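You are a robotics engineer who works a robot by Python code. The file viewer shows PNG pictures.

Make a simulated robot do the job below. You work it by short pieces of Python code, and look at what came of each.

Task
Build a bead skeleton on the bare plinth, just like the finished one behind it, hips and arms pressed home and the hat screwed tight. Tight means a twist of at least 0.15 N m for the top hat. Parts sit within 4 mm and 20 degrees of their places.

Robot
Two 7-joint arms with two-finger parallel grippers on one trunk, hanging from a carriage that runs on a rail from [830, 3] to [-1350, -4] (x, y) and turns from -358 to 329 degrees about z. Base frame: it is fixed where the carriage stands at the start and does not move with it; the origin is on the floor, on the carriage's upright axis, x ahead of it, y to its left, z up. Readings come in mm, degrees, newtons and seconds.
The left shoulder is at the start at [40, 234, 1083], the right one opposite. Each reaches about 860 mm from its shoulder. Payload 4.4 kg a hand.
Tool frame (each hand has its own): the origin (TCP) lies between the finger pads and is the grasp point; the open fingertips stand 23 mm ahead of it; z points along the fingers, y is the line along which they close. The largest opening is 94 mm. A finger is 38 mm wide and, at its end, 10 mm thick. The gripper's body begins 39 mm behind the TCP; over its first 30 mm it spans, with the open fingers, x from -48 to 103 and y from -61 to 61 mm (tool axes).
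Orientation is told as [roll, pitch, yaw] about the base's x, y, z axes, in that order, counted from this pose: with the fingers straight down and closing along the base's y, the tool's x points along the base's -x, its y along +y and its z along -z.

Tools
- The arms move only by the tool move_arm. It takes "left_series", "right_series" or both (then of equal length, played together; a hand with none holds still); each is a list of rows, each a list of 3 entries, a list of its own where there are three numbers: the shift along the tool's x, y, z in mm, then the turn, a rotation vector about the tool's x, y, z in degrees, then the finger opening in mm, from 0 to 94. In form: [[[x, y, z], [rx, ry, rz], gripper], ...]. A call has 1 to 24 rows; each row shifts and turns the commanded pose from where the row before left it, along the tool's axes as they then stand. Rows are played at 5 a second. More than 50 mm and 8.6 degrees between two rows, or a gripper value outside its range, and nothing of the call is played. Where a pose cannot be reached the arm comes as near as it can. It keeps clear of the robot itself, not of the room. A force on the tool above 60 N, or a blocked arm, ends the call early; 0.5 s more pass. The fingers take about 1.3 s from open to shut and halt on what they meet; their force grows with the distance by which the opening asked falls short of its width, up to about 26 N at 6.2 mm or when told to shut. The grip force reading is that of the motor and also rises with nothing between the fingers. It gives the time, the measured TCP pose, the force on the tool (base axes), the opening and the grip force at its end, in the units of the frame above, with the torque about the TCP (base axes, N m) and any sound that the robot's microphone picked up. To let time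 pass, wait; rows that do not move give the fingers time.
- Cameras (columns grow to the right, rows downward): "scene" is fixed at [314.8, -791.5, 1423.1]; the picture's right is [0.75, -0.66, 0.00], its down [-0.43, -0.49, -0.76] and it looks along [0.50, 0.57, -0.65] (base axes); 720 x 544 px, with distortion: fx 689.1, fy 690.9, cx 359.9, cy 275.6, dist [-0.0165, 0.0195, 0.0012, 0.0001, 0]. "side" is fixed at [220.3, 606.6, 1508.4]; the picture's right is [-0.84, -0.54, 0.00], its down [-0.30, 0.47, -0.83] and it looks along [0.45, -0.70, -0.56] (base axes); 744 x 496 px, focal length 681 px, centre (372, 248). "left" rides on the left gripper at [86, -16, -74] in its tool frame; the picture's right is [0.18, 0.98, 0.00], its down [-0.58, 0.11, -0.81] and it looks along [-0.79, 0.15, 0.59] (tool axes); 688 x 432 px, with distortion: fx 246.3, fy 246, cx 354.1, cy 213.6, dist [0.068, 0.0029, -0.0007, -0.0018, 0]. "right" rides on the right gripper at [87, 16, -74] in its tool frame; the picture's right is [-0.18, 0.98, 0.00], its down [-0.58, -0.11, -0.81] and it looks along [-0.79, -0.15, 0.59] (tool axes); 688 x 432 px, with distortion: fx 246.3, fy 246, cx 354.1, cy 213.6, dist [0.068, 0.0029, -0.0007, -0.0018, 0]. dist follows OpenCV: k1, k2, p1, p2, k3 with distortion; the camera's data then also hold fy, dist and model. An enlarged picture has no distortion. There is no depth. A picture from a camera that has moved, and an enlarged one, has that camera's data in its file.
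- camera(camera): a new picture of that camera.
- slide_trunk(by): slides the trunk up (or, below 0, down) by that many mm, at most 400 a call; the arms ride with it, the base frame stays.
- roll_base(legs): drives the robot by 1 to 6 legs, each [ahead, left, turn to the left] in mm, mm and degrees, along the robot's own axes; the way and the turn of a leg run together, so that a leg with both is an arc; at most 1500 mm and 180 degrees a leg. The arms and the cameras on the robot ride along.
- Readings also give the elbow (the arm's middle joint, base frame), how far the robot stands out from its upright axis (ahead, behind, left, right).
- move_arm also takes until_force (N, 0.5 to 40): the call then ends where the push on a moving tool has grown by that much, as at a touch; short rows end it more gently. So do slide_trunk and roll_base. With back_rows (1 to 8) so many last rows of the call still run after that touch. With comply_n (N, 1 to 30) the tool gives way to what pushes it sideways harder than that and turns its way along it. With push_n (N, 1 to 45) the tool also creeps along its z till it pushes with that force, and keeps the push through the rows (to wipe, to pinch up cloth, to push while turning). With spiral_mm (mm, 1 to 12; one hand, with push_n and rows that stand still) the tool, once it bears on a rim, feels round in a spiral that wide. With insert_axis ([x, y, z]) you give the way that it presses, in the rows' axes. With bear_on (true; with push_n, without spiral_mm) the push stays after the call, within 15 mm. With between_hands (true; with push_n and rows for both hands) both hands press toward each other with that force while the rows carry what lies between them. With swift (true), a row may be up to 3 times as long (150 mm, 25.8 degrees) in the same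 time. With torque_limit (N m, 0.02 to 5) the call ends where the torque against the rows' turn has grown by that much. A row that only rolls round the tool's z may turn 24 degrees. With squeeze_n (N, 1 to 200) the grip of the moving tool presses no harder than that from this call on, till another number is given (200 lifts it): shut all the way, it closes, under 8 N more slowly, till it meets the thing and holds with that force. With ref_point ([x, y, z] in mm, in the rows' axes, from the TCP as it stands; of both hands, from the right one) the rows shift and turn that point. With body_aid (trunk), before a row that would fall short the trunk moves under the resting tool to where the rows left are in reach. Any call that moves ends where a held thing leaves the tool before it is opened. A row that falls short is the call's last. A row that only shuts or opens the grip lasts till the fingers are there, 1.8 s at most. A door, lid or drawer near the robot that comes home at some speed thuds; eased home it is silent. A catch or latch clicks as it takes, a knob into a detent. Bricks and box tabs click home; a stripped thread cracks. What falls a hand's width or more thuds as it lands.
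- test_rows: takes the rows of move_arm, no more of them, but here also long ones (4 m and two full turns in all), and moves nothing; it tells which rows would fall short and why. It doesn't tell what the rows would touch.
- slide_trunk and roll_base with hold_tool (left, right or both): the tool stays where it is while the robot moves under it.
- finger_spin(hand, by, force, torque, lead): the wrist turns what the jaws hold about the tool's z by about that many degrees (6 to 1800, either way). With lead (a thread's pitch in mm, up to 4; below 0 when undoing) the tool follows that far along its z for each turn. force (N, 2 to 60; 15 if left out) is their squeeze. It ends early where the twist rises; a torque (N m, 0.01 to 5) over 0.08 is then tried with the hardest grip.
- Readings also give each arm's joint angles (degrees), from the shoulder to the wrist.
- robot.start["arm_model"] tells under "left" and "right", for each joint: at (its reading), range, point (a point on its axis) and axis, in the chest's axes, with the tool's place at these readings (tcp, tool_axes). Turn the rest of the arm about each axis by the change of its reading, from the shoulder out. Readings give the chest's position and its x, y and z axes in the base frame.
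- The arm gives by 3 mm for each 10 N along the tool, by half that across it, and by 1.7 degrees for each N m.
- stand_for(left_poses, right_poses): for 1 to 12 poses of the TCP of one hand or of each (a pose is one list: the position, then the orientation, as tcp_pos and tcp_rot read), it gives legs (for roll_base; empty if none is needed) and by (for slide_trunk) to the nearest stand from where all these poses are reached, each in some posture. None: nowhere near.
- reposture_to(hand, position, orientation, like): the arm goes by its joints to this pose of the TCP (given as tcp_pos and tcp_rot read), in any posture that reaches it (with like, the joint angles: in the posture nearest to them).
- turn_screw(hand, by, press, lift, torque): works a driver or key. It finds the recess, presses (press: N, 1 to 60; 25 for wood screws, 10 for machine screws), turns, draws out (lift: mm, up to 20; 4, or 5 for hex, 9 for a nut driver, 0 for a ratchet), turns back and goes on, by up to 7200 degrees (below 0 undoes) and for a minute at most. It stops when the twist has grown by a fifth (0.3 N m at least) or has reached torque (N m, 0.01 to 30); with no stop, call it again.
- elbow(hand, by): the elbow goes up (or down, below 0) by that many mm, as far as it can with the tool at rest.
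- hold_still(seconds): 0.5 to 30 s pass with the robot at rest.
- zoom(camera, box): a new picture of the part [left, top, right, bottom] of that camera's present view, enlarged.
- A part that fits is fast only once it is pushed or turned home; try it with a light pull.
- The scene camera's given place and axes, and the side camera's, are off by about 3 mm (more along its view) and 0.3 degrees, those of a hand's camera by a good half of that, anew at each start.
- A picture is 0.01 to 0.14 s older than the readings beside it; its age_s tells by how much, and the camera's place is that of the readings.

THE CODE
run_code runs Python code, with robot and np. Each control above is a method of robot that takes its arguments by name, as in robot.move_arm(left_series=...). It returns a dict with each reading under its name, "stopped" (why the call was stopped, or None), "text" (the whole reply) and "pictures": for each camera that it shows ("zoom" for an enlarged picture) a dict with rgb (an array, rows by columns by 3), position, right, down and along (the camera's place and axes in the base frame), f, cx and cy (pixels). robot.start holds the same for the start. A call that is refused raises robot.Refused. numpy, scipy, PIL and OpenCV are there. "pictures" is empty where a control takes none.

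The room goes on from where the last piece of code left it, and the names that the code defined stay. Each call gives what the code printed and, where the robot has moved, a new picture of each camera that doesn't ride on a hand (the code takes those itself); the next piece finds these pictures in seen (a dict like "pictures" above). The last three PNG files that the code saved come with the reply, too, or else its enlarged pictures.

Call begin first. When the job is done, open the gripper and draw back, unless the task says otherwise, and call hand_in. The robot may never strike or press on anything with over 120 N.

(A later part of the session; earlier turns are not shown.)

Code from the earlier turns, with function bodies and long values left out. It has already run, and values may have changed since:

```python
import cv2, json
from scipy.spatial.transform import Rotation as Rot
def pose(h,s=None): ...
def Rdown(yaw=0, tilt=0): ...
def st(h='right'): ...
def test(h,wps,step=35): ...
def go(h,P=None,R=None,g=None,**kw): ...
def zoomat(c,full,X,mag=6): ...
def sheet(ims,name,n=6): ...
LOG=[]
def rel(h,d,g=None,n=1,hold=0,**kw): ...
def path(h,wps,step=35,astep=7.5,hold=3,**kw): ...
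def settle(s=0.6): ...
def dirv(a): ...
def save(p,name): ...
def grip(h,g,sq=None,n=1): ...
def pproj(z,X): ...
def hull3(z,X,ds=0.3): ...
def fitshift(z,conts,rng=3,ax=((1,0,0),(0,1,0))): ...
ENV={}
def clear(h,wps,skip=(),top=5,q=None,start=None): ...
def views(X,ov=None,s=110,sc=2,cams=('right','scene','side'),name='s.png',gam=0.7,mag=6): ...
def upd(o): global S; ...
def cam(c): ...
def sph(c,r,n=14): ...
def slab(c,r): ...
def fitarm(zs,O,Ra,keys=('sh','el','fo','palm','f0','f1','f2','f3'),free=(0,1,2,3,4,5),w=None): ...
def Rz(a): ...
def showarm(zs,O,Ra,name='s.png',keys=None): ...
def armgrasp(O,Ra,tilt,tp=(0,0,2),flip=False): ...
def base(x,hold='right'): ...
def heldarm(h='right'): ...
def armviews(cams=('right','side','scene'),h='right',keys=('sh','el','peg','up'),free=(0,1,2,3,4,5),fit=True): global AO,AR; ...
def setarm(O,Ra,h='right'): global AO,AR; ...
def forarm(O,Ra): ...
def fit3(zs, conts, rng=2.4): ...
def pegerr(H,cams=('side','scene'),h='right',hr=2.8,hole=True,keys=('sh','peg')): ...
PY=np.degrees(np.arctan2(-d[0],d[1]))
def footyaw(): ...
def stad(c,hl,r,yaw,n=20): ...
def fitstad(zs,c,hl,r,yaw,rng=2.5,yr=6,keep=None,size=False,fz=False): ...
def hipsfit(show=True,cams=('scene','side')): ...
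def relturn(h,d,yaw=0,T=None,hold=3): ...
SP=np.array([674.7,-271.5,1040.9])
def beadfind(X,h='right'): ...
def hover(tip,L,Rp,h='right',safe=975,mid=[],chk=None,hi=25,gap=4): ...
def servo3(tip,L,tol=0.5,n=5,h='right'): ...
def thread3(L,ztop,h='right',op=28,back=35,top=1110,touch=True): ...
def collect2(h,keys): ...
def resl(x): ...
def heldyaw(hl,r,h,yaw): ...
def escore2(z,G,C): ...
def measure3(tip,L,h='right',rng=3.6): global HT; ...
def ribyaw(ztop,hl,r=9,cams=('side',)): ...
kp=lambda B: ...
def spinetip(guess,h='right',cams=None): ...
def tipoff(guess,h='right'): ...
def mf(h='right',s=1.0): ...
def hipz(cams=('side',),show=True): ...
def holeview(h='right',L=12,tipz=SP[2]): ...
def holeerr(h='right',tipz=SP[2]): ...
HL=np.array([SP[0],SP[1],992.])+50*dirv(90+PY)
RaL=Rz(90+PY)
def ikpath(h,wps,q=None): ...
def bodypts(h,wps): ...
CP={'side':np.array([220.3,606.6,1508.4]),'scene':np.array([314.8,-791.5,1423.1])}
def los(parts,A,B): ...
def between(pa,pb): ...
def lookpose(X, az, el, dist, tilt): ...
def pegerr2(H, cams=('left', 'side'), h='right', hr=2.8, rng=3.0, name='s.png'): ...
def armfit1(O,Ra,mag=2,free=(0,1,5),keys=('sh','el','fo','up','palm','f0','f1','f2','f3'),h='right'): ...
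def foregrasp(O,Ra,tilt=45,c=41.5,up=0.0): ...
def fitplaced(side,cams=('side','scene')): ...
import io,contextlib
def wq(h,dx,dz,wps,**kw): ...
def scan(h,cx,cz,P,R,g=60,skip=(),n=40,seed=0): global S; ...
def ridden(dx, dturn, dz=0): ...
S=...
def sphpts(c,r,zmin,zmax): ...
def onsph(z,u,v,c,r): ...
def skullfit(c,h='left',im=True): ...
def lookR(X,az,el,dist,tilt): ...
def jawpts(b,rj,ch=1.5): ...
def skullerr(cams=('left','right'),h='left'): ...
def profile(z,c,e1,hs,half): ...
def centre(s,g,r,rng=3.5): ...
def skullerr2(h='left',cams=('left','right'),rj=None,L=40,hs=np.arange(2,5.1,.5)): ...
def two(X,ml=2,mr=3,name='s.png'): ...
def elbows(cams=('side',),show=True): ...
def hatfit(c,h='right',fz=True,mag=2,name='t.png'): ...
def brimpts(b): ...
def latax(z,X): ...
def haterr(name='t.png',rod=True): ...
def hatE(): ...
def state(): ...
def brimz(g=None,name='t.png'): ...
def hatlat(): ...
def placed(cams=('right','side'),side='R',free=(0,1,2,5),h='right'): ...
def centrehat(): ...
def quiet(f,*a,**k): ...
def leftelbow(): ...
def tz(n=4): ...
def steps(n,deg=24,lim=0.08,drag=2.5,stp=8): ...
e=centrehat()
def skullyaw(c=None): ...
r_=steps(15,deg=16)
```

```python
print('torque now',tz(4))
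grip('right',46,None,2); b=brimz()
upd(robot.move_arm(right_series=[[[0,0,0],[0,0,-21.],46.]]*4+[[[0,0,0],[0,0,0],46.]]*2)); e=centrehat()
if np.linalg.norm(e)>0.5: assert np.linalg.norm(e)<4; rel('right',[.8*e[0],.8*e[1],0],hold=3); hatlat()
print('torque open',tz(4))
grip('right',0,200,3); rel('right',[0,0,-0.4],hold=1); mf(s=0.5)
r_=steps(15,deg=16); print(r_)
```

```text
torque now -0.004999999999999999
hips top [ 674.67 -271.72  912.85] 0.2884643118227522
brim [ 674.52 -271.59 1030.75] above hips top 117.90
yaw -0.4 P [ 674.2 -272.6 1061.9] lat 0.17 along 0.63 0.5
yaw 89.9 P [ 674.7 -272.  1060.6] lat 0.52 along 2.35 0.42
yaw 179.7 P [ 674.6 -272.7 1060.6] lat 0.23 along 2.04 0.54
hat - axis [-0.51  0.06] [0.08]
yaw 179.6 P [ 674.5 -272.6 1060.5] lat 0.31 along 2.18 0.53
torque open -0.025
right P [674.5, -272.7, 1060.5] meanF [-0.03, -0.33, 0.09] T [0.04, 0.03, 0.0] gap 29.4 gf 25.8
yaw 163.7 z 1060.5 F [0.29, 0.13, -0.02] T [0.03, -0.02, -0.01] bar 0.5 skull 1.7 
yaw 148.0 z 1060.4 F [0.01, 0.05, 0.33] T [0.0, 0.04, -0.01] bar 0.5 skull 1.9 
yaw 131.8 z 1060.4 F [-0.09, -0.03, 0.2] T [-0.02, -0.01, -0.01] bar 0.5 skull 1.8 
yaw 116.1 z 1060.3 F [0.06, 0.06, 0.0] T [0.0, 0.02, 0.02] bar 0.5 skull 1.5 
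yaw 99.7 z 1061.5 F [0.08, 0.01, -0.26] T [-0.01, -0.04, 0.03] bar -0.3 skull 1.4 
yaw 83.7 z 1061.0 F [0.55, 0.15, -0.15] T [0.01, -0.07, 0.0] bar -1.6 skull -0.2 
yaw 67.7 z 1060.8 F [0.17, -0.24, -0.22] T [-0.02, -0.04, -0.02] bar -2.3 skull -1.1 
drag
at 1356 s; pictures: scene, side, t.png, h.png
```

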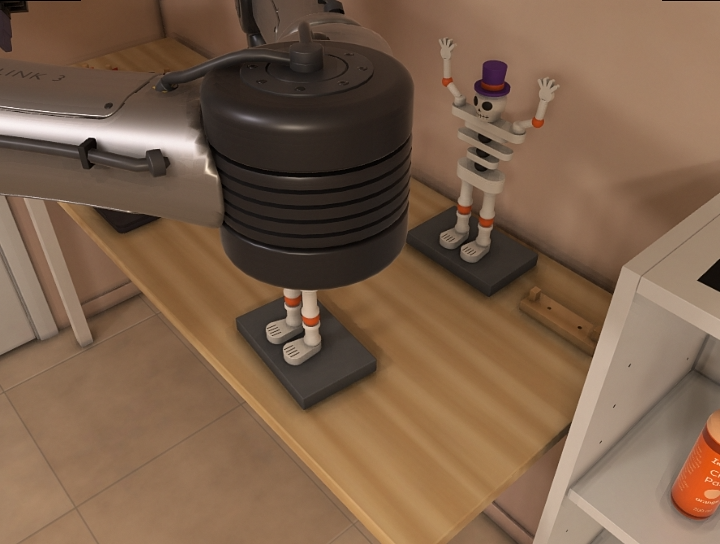

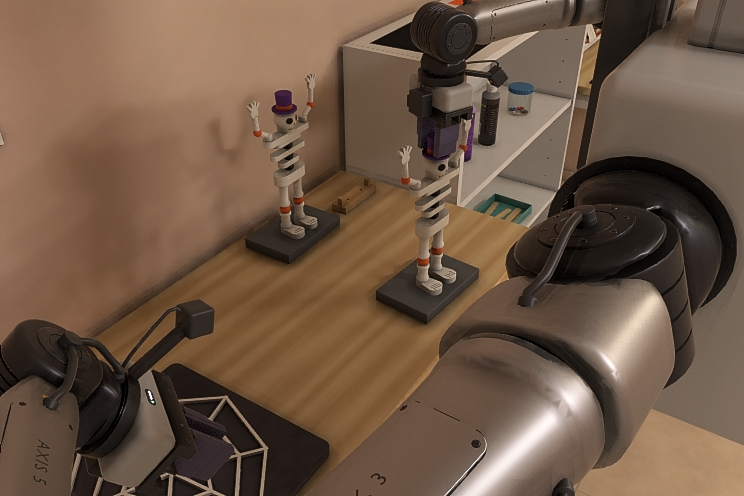

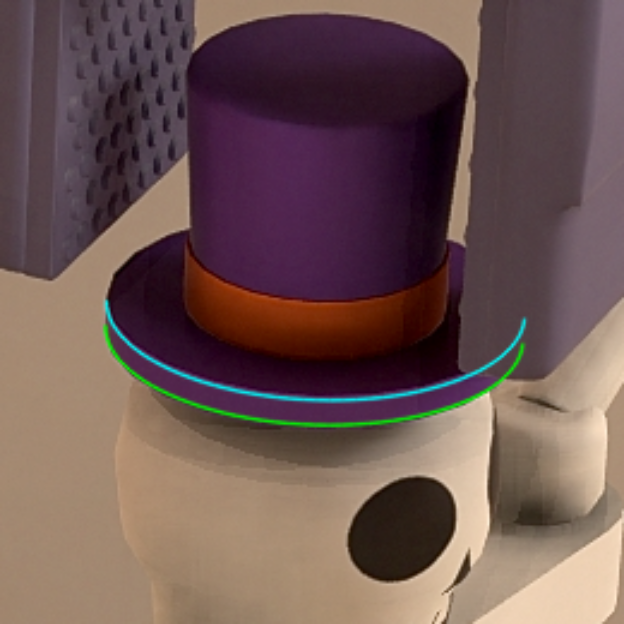

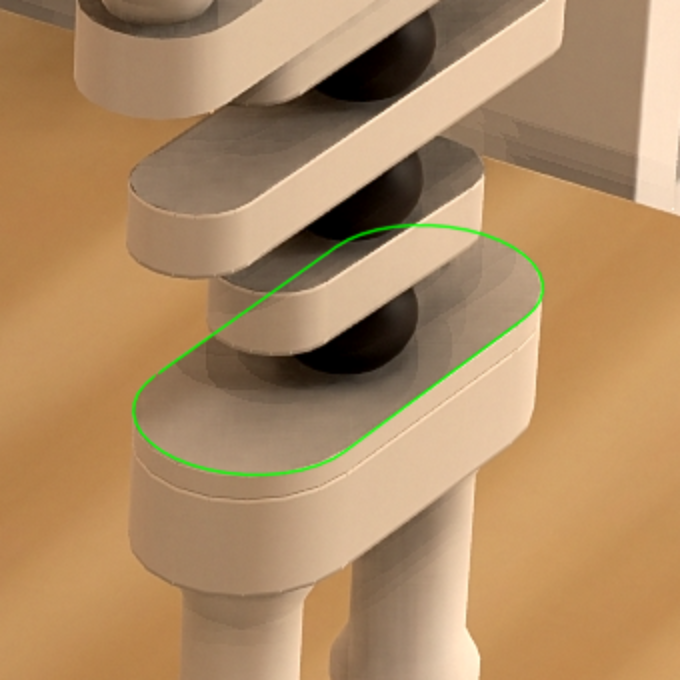

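```python
r_=steps(10,deg=8,drag=4,stp=4); print(r_)
```

```text
yaw 60.0 z 1061.7 F [0.02, 0.24, -1.43] T [-0.01, -0.03, 0.02] bar -3.8 skull -2.5 
yaw 56.2 z 1061.4 F [0.3, 0.57, -0.82] T [-0.01, -0.01, 0.0] bar -3.1 skull -2.2 stopped in row 2 (right hand): the torque grew by the amount asked; the commanded pose is 
torque
at 1359 s; pictures: scene, side, 2519_zoom.png, 2523_zoom.png, 2525_zoom.png
```

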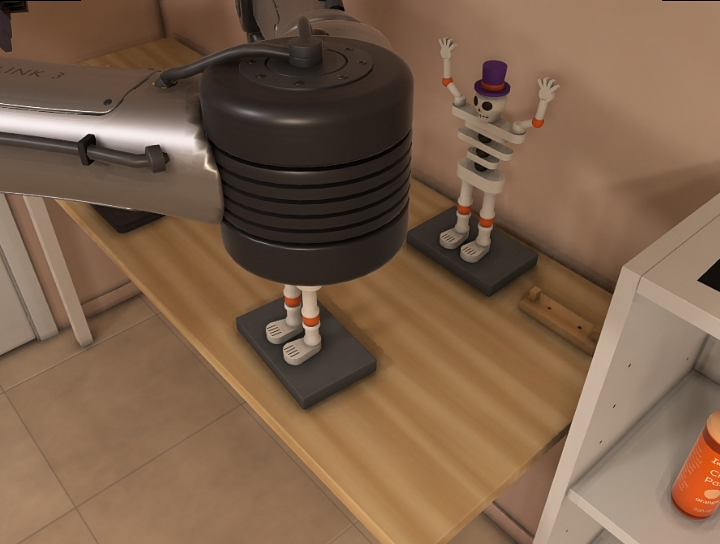

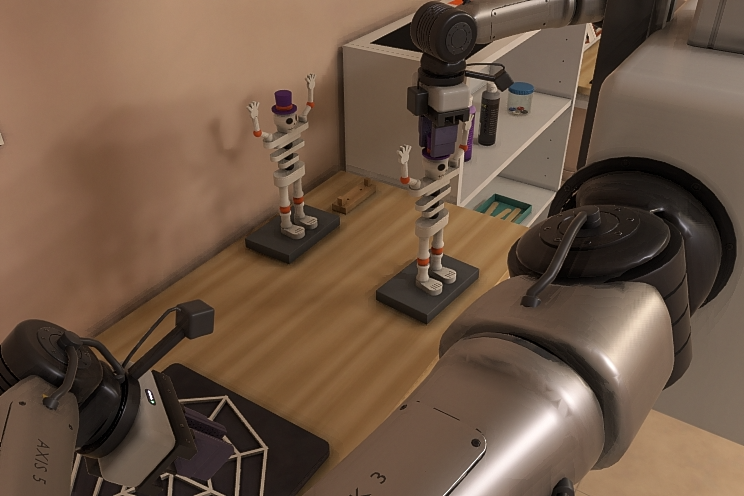

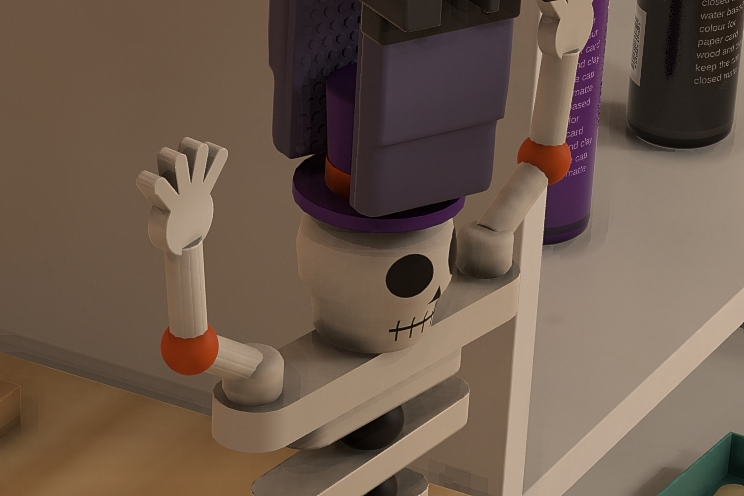

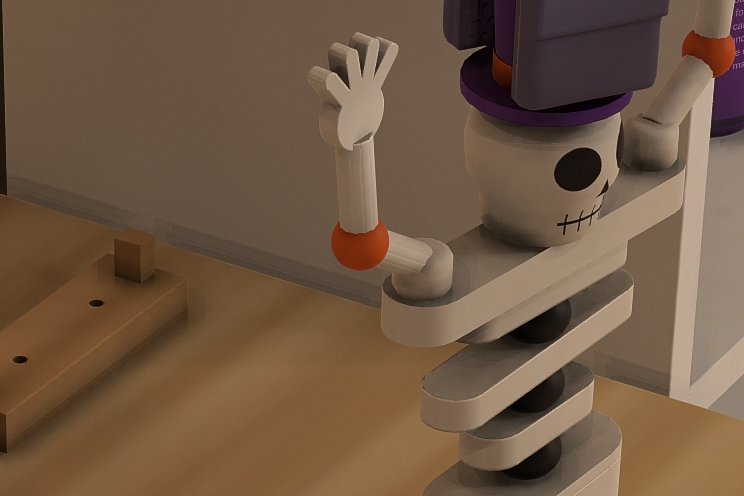

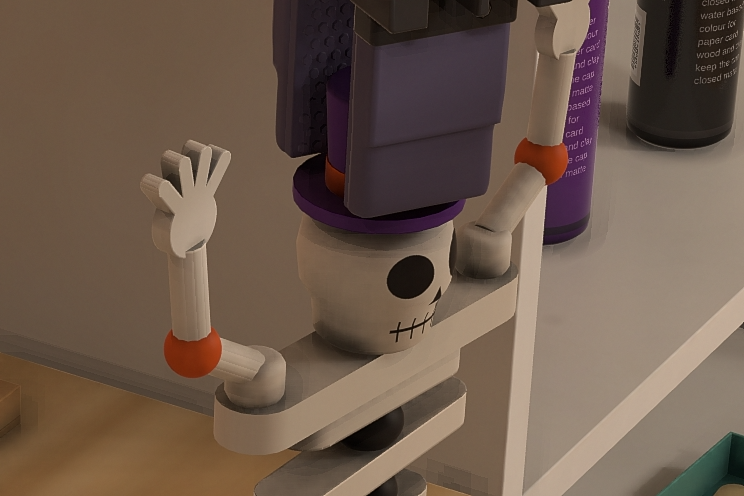

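```python
print(LOG[-2][:400] if 'torque grew' in LOG[-2] else [t[:300] for t in LOG[-4:] if 'torque grew' in t])
def probe(n,deg=2.0,tmax=0.12):
    for i in range(n):
        o=upd(robot.move_arm(right_series=[[[0,0,0],[0,0,deg],0.0]]+[[[0,0,0],[0,0,0],0.0]]*1)); t=tz(3); y=leftelbow()
        print('yaw %.1f'%S['right_tcp_rot'][2],'Tz %.3f'%t,'F',S['right_mean force'],'T',S['right_torque'],'bar %.1f'%y)
        if t>tmax or y<-7: break
probe(6)
```

```text
time: 1358.3
left_tcp_pos: [574.9, 350.0, 1023.7]
left_tcp_rot: [0.0, 40.1, 60.4]
left_wrist_force: [0.4, -1.1, 0.3]
left_torque: [0.01, 0.0, -0.01]
left_finger_gap: 13.1
left_grasp_force: 0.0
left_joint angles: [72.4, 84.7, -86.6, 120.4, -57.6, 77.0, -92.2]
left_elbow: [354.0, 604.5, 1217.0]
right_tcp_pos: [674.2, -273.4, 1061.4]
right_tcp_rot: [-0.1, -0.1, 56.2]
right_wrist_force: [-0.4, -0.4, -
yaw 54.5 Tz 0.043 F [0.21, 0.38, -1.43] T [-0.01, 0.0, 0.06] bar -4.6
yaw 52.5 Tz 0.043 F [0.02, 0.18, -2.32] T [-0.03, -0.01, 0.04] bar -5.3
yaw 50.2 Tz 0.010 F [0.03, -0.34, -1.77] T [0.0, -0.04, 0.01] bar -6.5
yaw 48.2 Tz 0.027 F [0.34, -0.22, -2.42] T [-0.03, -0.01, 0.02] bar -7.4
at 1368 s; pictures: scene, side, 2538_zoom.png, 2544_zoom.png, 2550_zoom.png
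```

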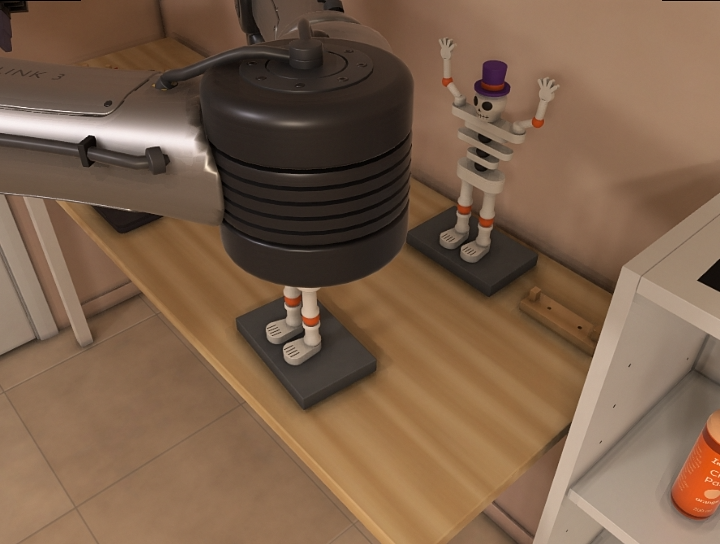

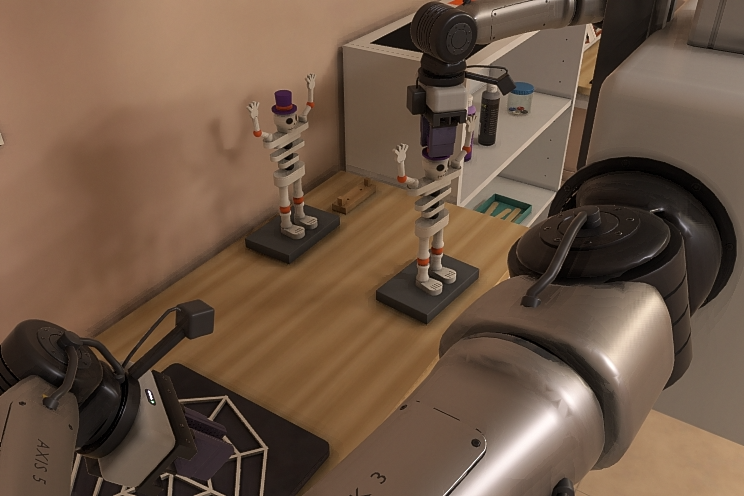

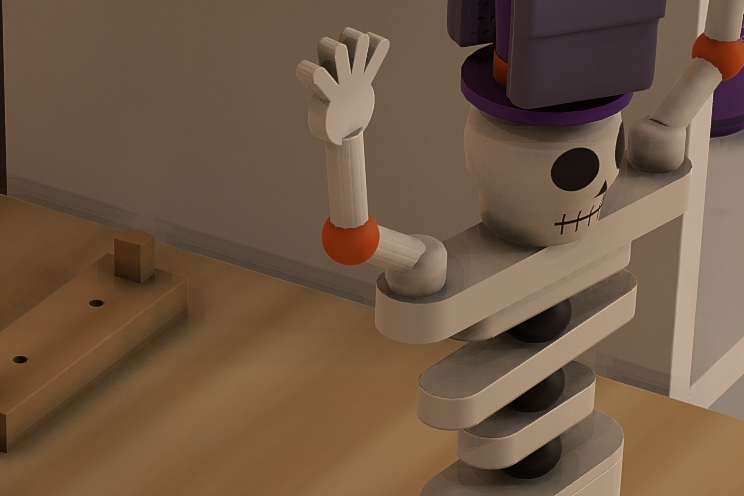

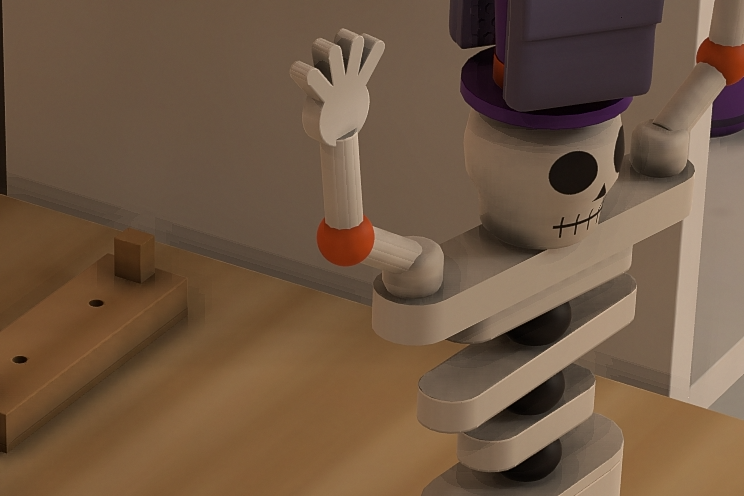

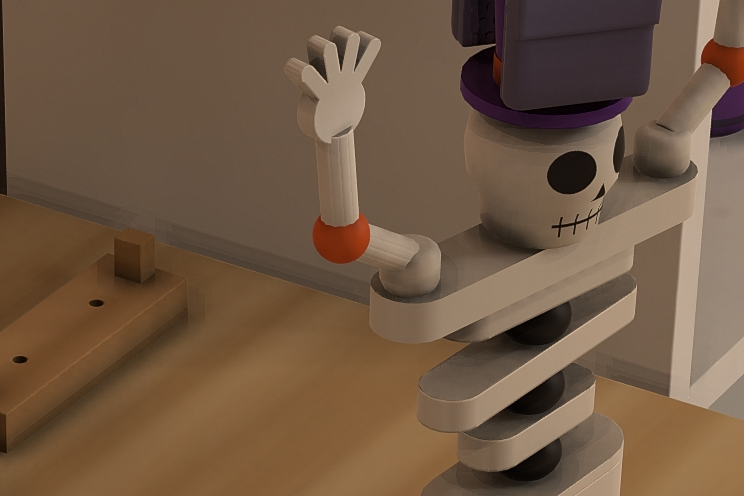

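```python
rel('right',[0,0,-0.5],hold=1)
for i in range(10):
    upd(robot.move_arm(right_series=[[[0,0,0],[0,0,-4.],0.0]]*2+[[[0,0,0],[0,0,0],0.0]]*2)); y=leftelbow(); print('yaw',S['right_tcp_rot'][2],'bar %.1f skull %.1f'%(y,quiet(skullyaw)),S['right_wrist_force'])
    if y>-0.5: break
for tilt in(80,95):
    Rl=Rdown(90+PY,tilt); Pl=np.array([SP[0],SP[1],985.])+58*dirv(90+PY)
    wl=[([680,120,1020],Rdown(80,65),40),(Pl+90*dirv(90+PY),Rl,40),(Pl,Rl,40)]
    r=clear('left',wl,top=6); print(test('left',wl)); pl=bodypts('left',wl); print(los(pl,CP['side'],np.array([SP[0],SP[1],1015.])),between(pl,bodypts('right',[(pose('right')[0]+[0,0,1],Rdown(-95,0),None)])))
```

```text
yaw 56.5 bar -4.9 skull -4.6 [0.3, 0.0, 0.0]
yaw 64.2 bar -3.0 skull -2.1 [0.1, 0.0, -2.8]
yaw 72.0 bar -1.6 skull 0.4 [-0.3, 0.0, -0.1]
yaw 80.2 bar -0.4 skull 1.3 [-0.1, 1.1, 0.1]
ikerr 0.3 q [ 60.   9. -89.  88. -51.  16. -70.] el [ 616.  259. 1054.] [('body/armL', -8), ('cam/armL', 3), ('finger/stack6', 9), ('finger/armL', 11), ('finger/stack5', 11), ('finger/stack3', 12)]
every row is in reach
('finger', 30) (11, 'cam', 'cam')
ikerr 0.3 q [ 45.   6. -74.  84. -40.  26. -94.] el [562. 244. 979.] [('body/armL', -2), ('finger/stack6', 9), ('finger/armL', 11), ('finger/stack5', 11), ('finger/stack3', 14), ('finger/skull2', 19)]
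every row is in reach
('finger', 27) (32, 'cam', 'cam')
at 1374 s; pictures: scene, side, 2567_zoom.png, 2570_zoom.png, 2572_zoom.png
```

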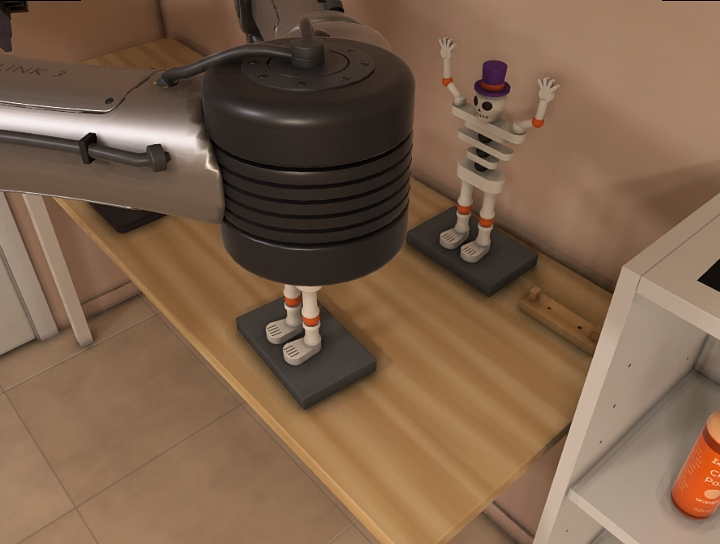

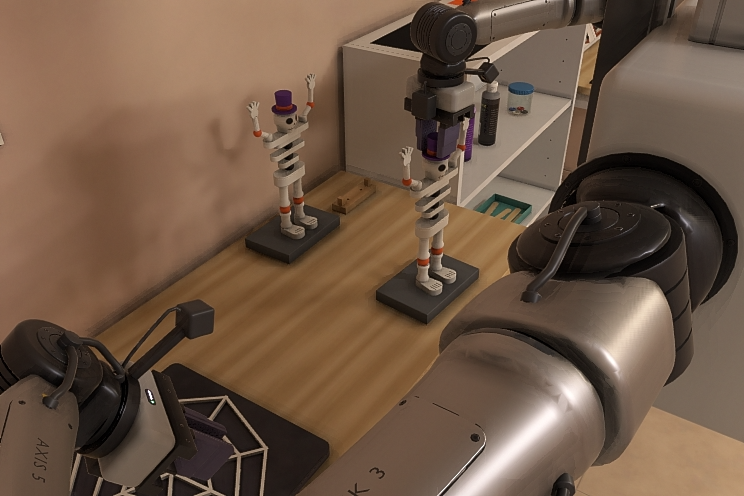

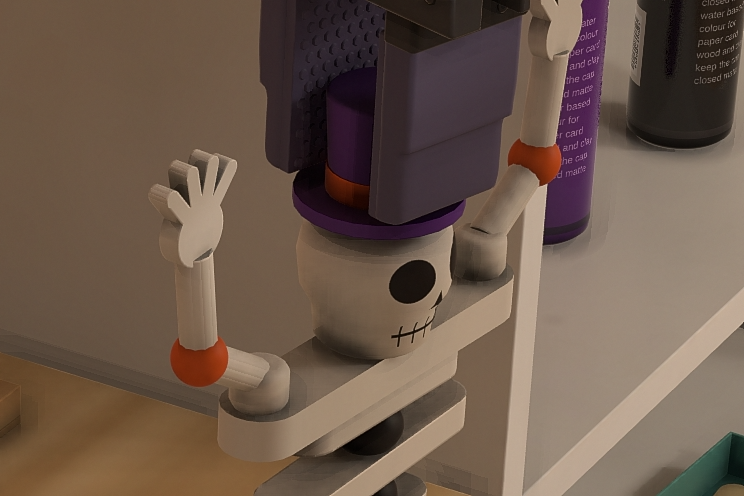

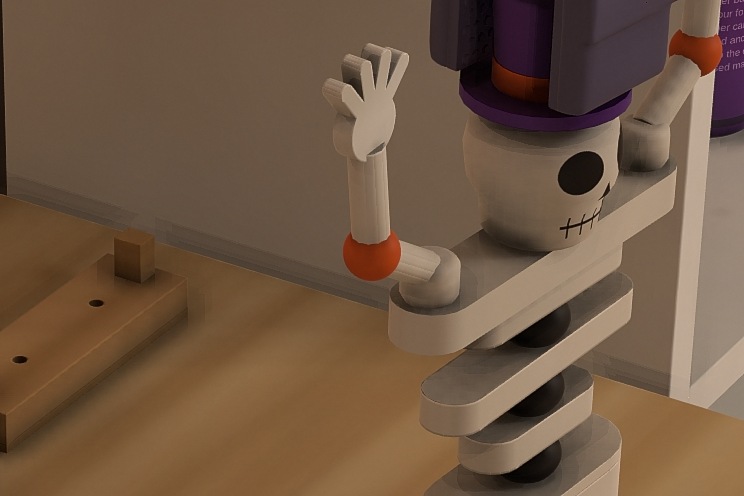

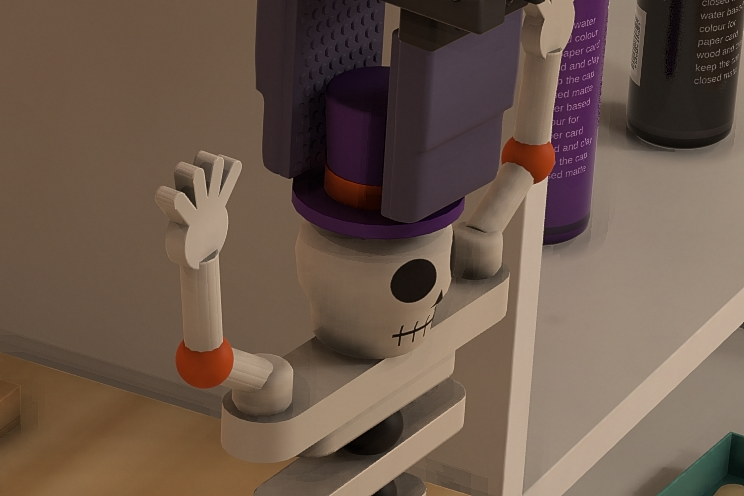

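```python
import inspect
print(st('right')); print(st('left'))
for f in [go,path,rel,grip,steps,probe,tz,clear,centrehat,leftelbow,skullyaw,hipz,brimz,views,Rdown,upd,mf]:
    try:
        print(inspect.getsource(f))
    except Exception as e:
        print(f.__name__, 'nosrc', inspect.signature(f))
```

```text
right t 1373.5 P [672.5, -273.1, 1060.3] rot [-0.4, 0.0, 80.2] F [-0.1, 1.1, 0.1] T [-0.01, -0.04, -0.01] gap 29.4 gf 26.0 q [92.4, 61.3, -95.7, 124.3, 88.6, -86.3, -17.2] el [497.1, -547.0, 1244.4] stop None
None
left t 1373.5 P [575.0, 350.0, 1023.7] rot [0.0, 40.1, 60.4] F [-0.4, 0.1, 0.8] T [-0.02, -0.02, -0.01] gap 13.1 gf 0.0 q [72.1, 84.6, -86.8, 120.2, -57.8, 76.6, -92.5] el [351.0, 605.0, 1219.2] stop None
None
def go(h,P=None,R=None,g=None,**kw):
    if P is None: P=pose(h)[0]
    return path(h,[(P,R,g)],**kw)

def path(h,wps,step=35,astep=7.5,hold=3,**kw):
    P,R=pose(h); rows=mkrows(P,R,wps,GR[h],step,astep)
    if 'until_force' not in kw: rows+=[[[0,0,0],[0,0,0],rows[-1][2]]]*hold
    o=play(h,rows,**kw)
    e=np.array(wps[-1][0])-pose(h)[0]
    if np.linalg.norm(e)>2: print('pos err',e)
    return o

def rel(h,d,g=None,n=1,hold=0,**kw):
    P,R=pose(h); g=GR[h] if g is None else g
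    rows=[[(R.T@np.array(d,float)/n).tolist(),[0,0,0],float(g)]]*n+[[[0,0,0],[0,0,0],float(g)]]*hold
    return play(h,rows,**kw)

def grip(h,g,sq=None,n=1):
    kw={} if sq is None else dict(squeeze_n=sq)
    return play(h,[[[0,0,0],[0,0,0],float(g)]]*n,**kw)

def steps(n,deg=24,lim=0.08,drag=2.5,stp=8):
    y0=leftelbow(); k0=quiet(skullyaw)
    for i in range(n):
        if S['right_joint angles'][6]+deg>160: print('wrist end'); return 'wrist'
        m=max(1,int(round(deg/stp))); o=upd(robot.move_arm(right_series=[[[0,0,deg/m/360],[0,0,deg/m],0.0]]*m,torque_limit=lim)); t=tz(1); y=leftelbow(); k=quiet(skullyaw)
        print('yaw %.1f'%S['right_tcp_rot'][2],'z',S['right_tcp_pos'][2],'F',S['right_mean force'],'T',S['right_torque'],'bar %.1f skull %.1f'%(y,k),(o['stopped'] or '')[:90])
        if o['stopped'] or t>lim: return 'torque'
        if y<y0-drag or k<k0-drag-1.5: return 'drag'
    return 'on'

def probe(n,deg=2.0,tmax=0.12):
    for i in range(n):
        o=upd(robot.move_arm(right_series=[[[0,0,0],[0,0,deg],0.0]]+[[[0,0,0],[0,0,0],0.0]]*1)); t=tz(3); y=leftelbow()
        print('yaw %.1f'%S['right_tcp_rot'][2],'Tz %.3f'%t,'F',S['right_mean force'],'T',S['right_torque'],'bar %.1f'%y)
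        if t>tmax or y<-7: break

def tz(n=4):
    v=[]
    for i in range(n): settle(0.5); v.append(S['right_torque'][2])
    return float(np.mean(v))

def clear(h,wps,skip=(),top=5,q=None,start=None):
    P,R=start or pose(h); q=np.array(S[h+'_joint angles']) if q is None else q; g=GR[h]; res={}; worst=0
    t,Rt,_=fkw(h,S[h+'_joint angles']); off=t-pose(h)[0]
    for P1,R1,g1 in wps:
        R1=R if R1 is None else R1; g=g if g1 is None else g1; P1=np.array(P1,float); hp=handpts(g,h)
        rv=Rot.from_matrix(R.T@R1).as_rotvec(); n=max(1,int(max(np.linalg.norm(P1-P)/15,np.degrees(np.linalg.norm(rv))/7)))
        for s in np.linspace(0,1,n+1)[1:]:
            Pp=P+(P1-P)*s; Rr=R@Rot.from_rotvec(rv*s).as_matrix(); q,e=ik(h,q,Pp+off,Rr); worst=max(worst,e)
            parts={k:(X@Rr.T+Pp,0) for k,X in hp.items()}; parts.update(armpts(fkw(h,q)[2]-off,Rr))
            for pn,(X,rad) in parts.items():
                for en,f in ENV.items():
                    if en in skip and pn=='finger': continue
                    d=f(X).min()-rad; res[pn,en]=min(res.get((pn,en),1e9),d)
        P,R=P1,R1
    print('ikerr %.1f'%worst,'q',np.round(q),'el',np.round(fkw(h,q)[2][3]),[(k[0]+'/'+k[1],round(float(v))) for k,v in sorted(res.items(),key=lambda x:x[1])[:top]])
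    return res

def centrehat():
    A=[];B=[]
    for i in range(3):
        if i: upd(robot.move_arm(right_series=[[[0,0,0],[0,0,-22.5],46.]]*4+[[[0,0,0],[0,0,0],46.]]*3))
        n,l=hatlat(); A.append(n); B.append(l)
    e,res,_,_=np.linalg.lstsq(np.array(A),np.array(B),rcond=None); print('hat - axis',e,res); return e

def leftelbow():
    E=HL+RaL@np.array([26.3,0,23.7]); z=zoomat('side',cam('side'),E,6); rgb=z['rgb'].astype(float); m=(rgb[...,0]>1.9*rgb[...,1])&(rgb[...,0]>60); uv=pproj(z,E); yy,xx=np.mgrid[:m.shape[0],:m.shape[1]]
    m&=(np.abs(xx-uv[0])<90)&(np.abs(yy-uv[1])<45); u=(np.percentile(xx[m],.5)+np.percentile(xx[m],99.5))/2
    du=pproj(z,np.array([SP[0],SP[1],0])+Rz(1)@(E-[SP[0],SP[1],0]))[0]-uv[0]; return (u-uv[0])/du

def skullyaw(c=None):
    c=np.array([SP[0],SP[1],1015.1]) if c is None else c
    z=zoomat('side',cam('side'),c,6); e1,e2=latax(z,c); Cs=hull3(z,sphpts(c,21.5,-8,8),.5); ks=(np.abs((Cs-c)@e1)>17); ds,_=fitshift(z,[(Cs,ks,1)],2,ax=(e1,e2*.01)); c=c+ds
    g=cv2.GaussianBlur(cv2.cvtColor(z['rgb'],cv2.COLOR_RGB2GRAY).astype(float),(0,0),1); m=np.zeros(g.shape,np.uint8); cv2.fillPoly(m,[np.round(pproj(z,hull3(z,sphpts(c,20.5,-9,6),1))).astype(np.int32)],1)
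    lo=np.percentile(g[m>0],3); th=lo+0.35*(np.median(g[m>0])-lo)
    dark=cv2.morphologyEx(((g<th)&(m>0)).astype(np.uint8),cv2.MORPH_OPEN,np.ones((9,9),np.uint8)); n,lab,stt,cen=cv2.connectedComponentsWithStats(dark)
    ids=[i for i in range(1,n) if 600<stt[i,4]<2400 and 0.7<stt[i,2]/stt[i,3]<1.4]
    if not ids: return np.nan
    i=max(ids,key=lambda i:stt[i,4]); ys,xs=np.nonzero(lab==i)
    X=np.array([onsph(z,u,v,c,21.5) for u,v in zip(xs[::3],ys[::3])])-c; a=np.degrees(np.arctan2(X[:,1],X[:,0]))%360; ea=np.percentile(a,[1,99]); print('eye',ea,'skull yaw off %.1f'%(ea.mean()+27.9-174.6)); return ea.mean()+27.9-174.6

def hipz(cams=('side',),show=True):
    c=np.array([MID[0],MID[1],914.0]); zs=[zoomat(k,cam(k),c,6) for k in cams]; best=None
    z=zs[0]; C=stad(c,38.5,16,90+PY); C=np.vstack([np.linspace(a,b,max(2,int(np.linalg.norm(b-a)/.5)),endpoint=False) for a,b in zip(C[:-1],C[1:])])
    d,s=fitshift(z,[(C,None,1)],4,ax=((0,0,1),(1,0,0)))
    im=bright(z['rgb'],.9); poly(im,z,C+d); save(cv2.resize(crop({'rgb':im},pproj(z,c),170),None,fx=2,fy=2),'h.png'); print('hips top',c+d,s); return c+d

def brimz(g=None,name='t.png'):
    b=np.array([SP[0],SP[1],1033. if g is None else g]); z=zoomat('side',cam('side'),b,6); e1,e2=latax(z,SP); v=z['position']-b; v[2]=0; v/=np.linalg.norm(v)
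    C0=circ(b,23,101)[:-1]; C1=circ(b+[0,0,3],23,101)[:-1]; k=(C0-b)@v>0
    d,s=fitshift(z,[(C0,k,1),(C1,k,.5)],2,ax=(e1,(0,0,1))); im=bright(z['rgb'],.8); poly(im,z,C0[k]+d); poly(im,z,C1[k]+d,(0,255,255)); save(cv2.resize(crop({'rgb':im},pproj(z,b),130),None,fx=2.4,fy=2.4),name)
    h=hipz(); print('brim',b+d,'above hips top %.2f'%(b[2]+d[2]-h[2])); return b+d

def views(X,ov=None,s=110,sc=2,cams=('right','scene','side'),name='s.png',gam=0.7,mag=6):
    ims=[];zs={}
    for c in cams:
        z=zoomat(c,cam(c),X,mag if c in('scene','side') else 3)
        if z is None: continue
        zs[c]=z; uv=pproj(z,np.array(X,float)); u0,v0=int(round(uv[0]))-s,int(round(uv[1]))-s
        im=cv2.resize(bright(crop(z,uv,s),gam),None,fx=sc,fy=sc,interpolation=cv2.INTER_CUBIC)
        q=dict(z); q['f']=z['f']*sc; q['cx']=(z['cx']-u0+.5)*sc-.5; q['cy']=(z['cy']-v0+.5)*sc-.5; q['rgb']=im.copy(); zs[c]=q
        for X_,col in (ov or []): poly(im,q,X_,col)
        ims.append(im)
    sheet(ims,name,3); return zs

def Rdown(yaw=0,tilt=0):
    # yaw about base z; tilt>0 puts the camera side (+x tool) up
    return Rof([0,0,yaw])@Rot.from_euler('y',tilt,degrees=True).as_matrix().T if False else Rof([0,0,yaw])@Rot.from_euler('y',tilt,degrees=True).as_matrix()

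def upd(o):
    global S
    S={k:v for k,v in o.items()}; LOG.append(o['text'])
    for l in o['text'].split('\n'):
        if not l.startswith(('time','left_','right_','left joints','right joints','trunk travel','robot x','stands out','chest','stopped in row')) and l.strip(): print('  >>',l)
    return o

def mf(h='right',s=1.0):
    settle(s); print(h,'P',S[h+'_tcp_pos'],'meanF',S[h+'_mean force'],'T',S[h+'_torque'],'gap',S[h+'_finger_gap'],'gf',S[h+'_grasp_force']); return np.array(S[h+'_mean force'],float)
at 1374 s; pictures: none, as the robot has not moved
```

```python
print(list(ENV))
print(robot.start['arm_model']['left'])
p=cam('side'); q=cam('scene'); sheet([p['rgb'],q['rgb']],'o.png',2)
views([SP[0],SP[1],1010],cams=('side','right'),s=240,sc=1.5)
```

```text
['table', 'wall', 'shelf', 'mplinth', 'mlegs', 'mbody', 'marms', 'plinth', 'rodL', 'rodR', 'web', 'rack', 'legL', 'legR', 'rackb', 'rackb2', 'mhead', 'marms2', 'spine2', 'hips2', 'feet', 'stack', 'sidecam', 'scenecam', 'stack2', 'stack3', 'stack4', 'stack5', 'stack6', 'armL', 'armR', 'skull2', 'hat2', 'hat3']
{'at': [114.69, 53.52, -112.41, 68.08, 104.14, -93.42, 12.12], 'range': [[-66.0, 170.0], [-23.0, 147.0], [-147.0, 147.0], [2.0, 144.0], [-164.0, 164.0], [-115.0, 115.0], [-172.0, 172.0]], 'point': [[40.0, 161.4, 0.0], [40.0, 234.3, 0.0], [100.7, 324.7, 27.9], [268.4, 518.3, 91.9], [376.0, 526.2, 105.7], [592.0, 479.8, 118.9], [592.0, 479.8, 63.9]], 'axis': [[0.0, -1.0, 0.0], [-0.4177, 0.0, 0.9086], [-0.5402, -0.8041, -0.2483], [0.1077, 0.2266, -0.968], [-0.976, 0.2097, -0.0595], [-0.2101, -0.9777, 0.0], [0.0001, 0.0, 1.0]], 'slides': [False, False, False, False, False, False, False], 'tcp': [592.0, 479.8, -43.1], 'tool_axes': [[-1.0, 0.0001, 0.0001], [0.0001, 1.0, 0.0], [-0.0001, 0.0, -1.0]]}
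at 1374 s; pictures: o.png, s.png
```

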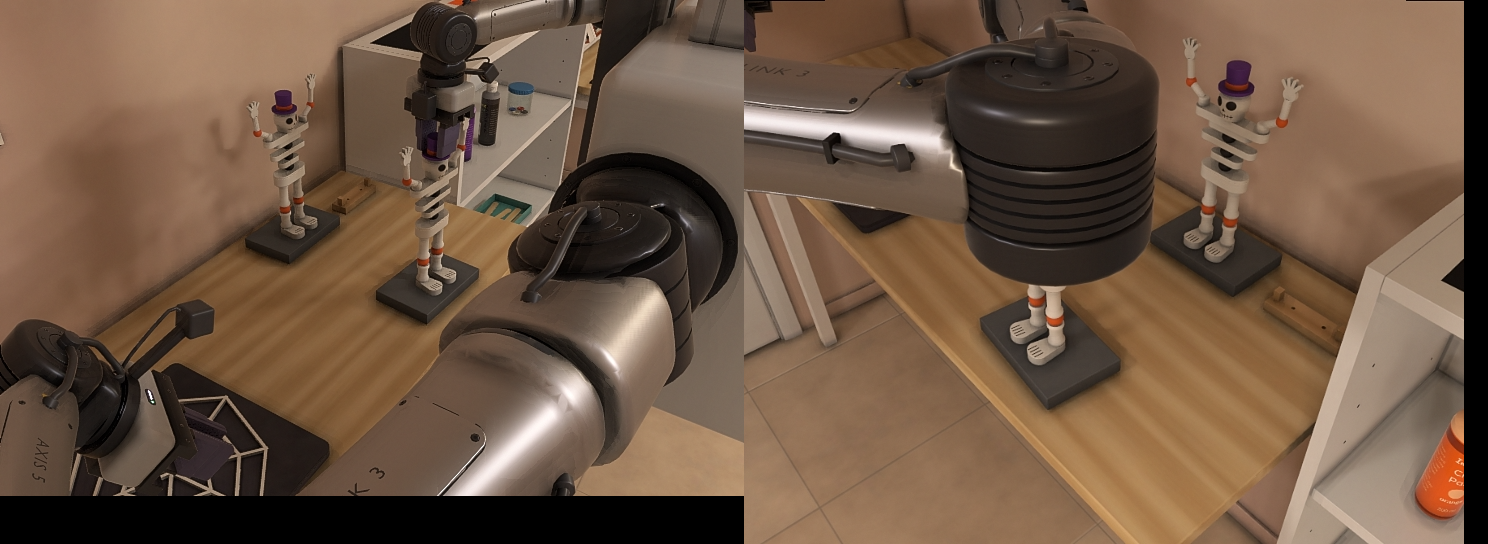

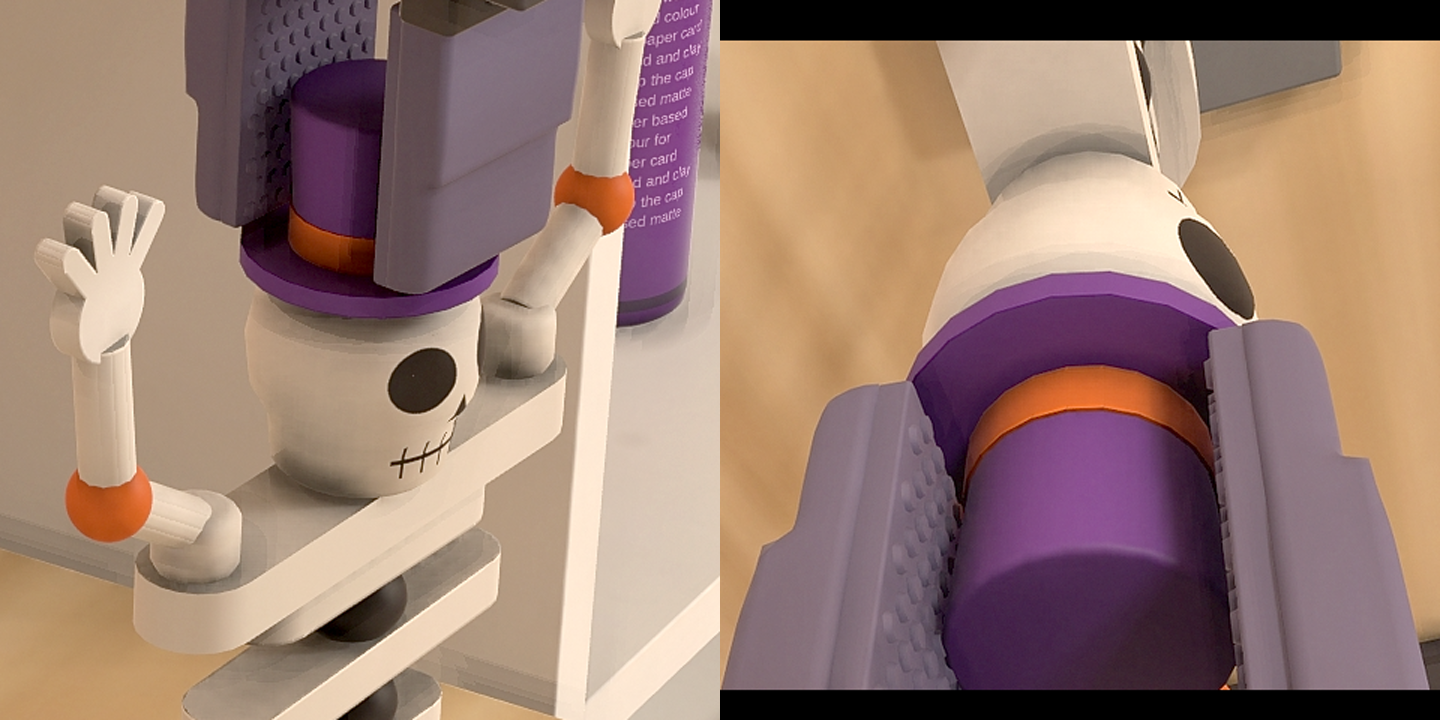

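```python
for tilt,r in [(95,62),(100,62),(100,60)]:
    Rl=Rdown(90+PY+180,tilt) if False else Rdown(90+PY,tilt); Pl=np.array([SP[0],SP[1],985.])+r*dirv(90+PY)
    print(tilt,r,'z axis',Rl[:,2].round(2),'x axis',Rl[:,0].round(2),Pl)
    wps=[([680,120,1020],Rdown(80,65),40),(Pl+90*dirv(90+PY),Rl,40),(Pl,Rl,40)]
    clear('left',wps,top=7)
    pl=bodypts('left',wps); pr=bodypts('right',[(pose('right')[0],pose('right')[1],0)])
    print(between(pl,pr), los(pl,np.array([220.3,606.6,1508.4]),np.array([SP[0],SP[1],1015.])), los(pl,np.array([220.3,606.6,1508.4]),np.array([SP[0],SP[1],914.])))
    print(test('left',wps))
```

```text
95 62 z axis [-0.09 -0.99  0.09] x axis [0.01 0.09 1.  ] [ 680.52 -209.77  985.  ]
ikerr 0.3 q [ 45.   7. -74.  84. -39.  26. -94.] el [561. 248. 979.] [('body/armL', 2), ('finger/stack6', 9), ('finger/armL', 11), ('finger/stack5', 11), ('finger/stack3', 14), ('finger/skull2', 23), ('cam/armL', 29)]
(44, 'finger', 'finger') ('finger', 29) ('body', 14)
every row is in reach
100 62 z axis [-0.09 -0.98  0.17] x axis [0.02 0.17 0.98] [ 680.52 -209.77  985.  ]
ikerr 0.3 q [  41.    5.  -70.   82.  -36.   30. -101.] el [545. 238. 963.] [('body/armL', 3), ('finger/stack6', 9), ('finger/armL', 11), ('finger/stack5', 11), ('finger/stack3', 15), ('finger/skull2', 23), ('finger/stack4', 31)]
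(44, 'finger', 'finger') ('finger', 28) ('body', 14)
every row is in reach
100 60 z axis [-0.09 -0.98  0.17] x axis [0.02 0.17 0.98] [ 680.33 -211.76  985.  ]
ikerr 0.3 q [  41.    5.  -70.   82.  -36.   30. -101.] el [545. 237. 963.] [('body/armL', 1), ('finger/stack6', 9), ('finger/armL', 11), ('finger/stack5', 11), ('finger/stack3', 15), ('finger/skull2', 21), ('finger/stack4', 29)]
(43, 'finger', 'finger') ('finger', 27) ('body', 13)
every row is in reach
at 1374 s; pictures: scene, side
```

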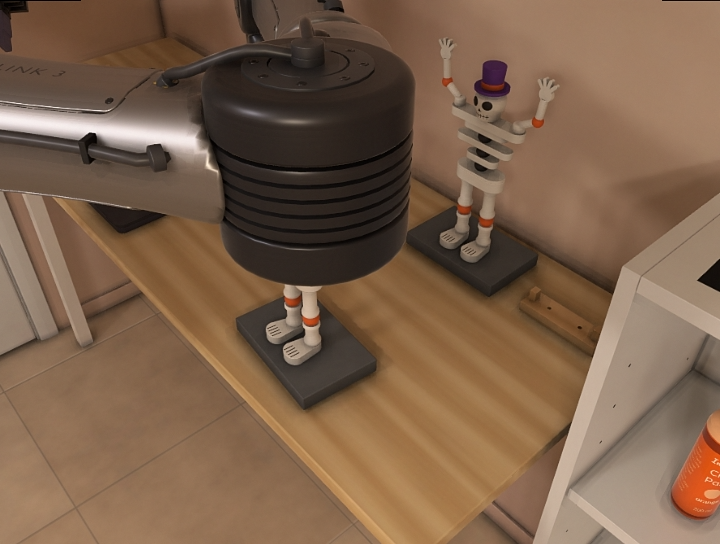

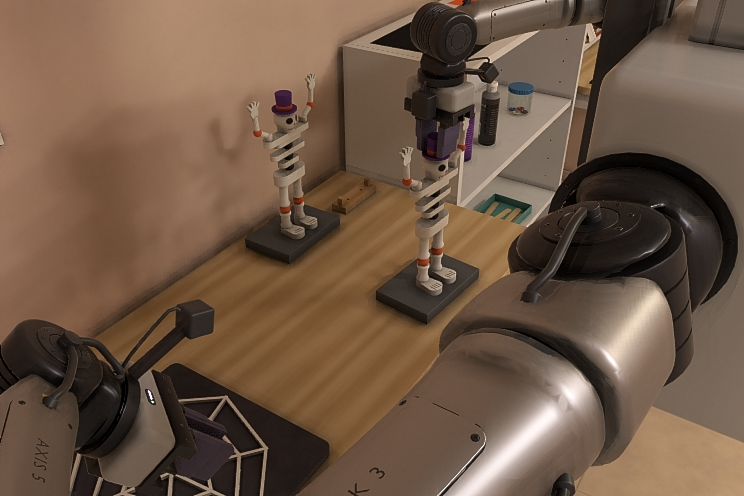

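```python
Rl=Rdown(90+PY,97); ul=dirv(90+PY); Pl=np.array([SP[0],SP[1],985.])+61*ul
path('left',[([680,120,1020],Rdown(80,65),40)],step=30,astep=6); st('left'); st('right')
clear('left',[(Pl+90*ul,Rl,40),(Pl,Rl,40)],top=7)
```

```text
left t 1376.0 P [680.6, 120.2, 1020.4] rot [-0.5, 65.0, 79.3] F [0.5, -0.3, -0.5] T [0.0, -0.03, -0.01] gap 40.4 gf 0.1 q [66.0, 54.6, -83.9, 112.3, -46.8, 43.9, -73.7] el [514.0, 521.2, 1141.0] stop None
right t 1376.0 P [672.4, -273.2, 1060.3] rot [-0.4, 0.0, 80.2] F [0.3, 0.7, 0.1] T [-0.01, 0.02, -0.02] gap 29.4 gf 26.3 q [92.6, 61.3, -95.5, 124.3, 88.9, -86.5, -17.2] el [498.6, -546.7, 1242.5] stop None
ikerr 0.3 q [ 43.   6. -72.  83. -39.  27. -96.] el [556. 245. 970.] [('body/armL', 1), ('finger/stack6', 9), ('finger/armL', 11), ('finger/stack5', 11), ('finger/stack3', 15), ('finger/skull2', 22), ('cam/armL', 30)]
at 1376 s; pictures: scene, side
```

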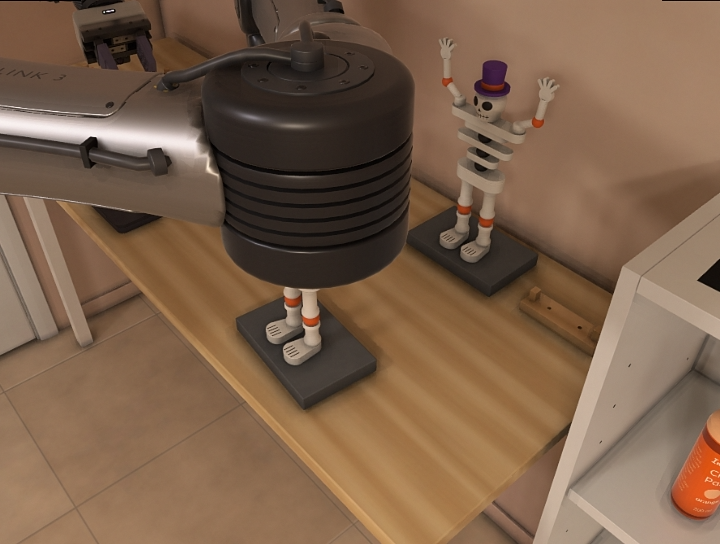

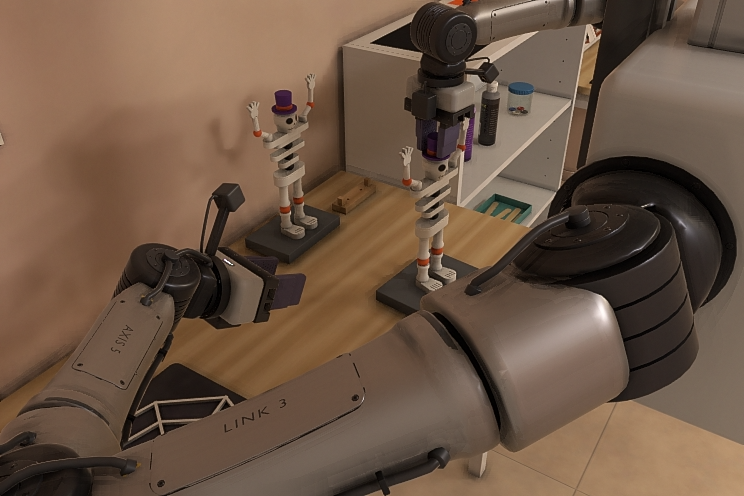

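```python
go('left',Pl+90*ul,Rl,40,step=22,astep=4); st('left'); st('right')
P_,R_=pose('left'); print(P_-(Pl+90*ul), Rot.from_matrix(R_.T@Rl).as_rotvec(degrees=True))
save(cam('left')['rgb'],'l.png')
views([SP[0]+5,SP[1]+70,1010],cams=('side','left'),s=300,sc=1.2,mag=4)
```

```text
left t 1379.3 P [687.8, -119.9, 986.1] rot [178.1, 83.0, -97.2] F [0.0, 0.7, -0.3] T [-0.02, -0.01, -0.03] gap 40.4 gf 0.1 q [42.0, 18.2, -69.2, 92.6, -36.4, 30.9, -95.5] el [542.8, 325.1, 971.9] stop None
right t 1379.3 P [672.4, -273.1, 1060.3] rot [-0.4, 0.0, 80.2] F [0.0, 0.7, 0.6] T [-0.02, 0.0, 0.01] gap 29.4 gf 26.6 q [92.6, 61.3, -95.5, 124.3, 88.9, -86.5, -17.2] el [498.6, -546.7, 1242.5] stop None
[-1.08  1.27  1.1 ] [-0.1   0.    0.22]
at 1379 s; pictures: scene, side, l.png, s.png
```

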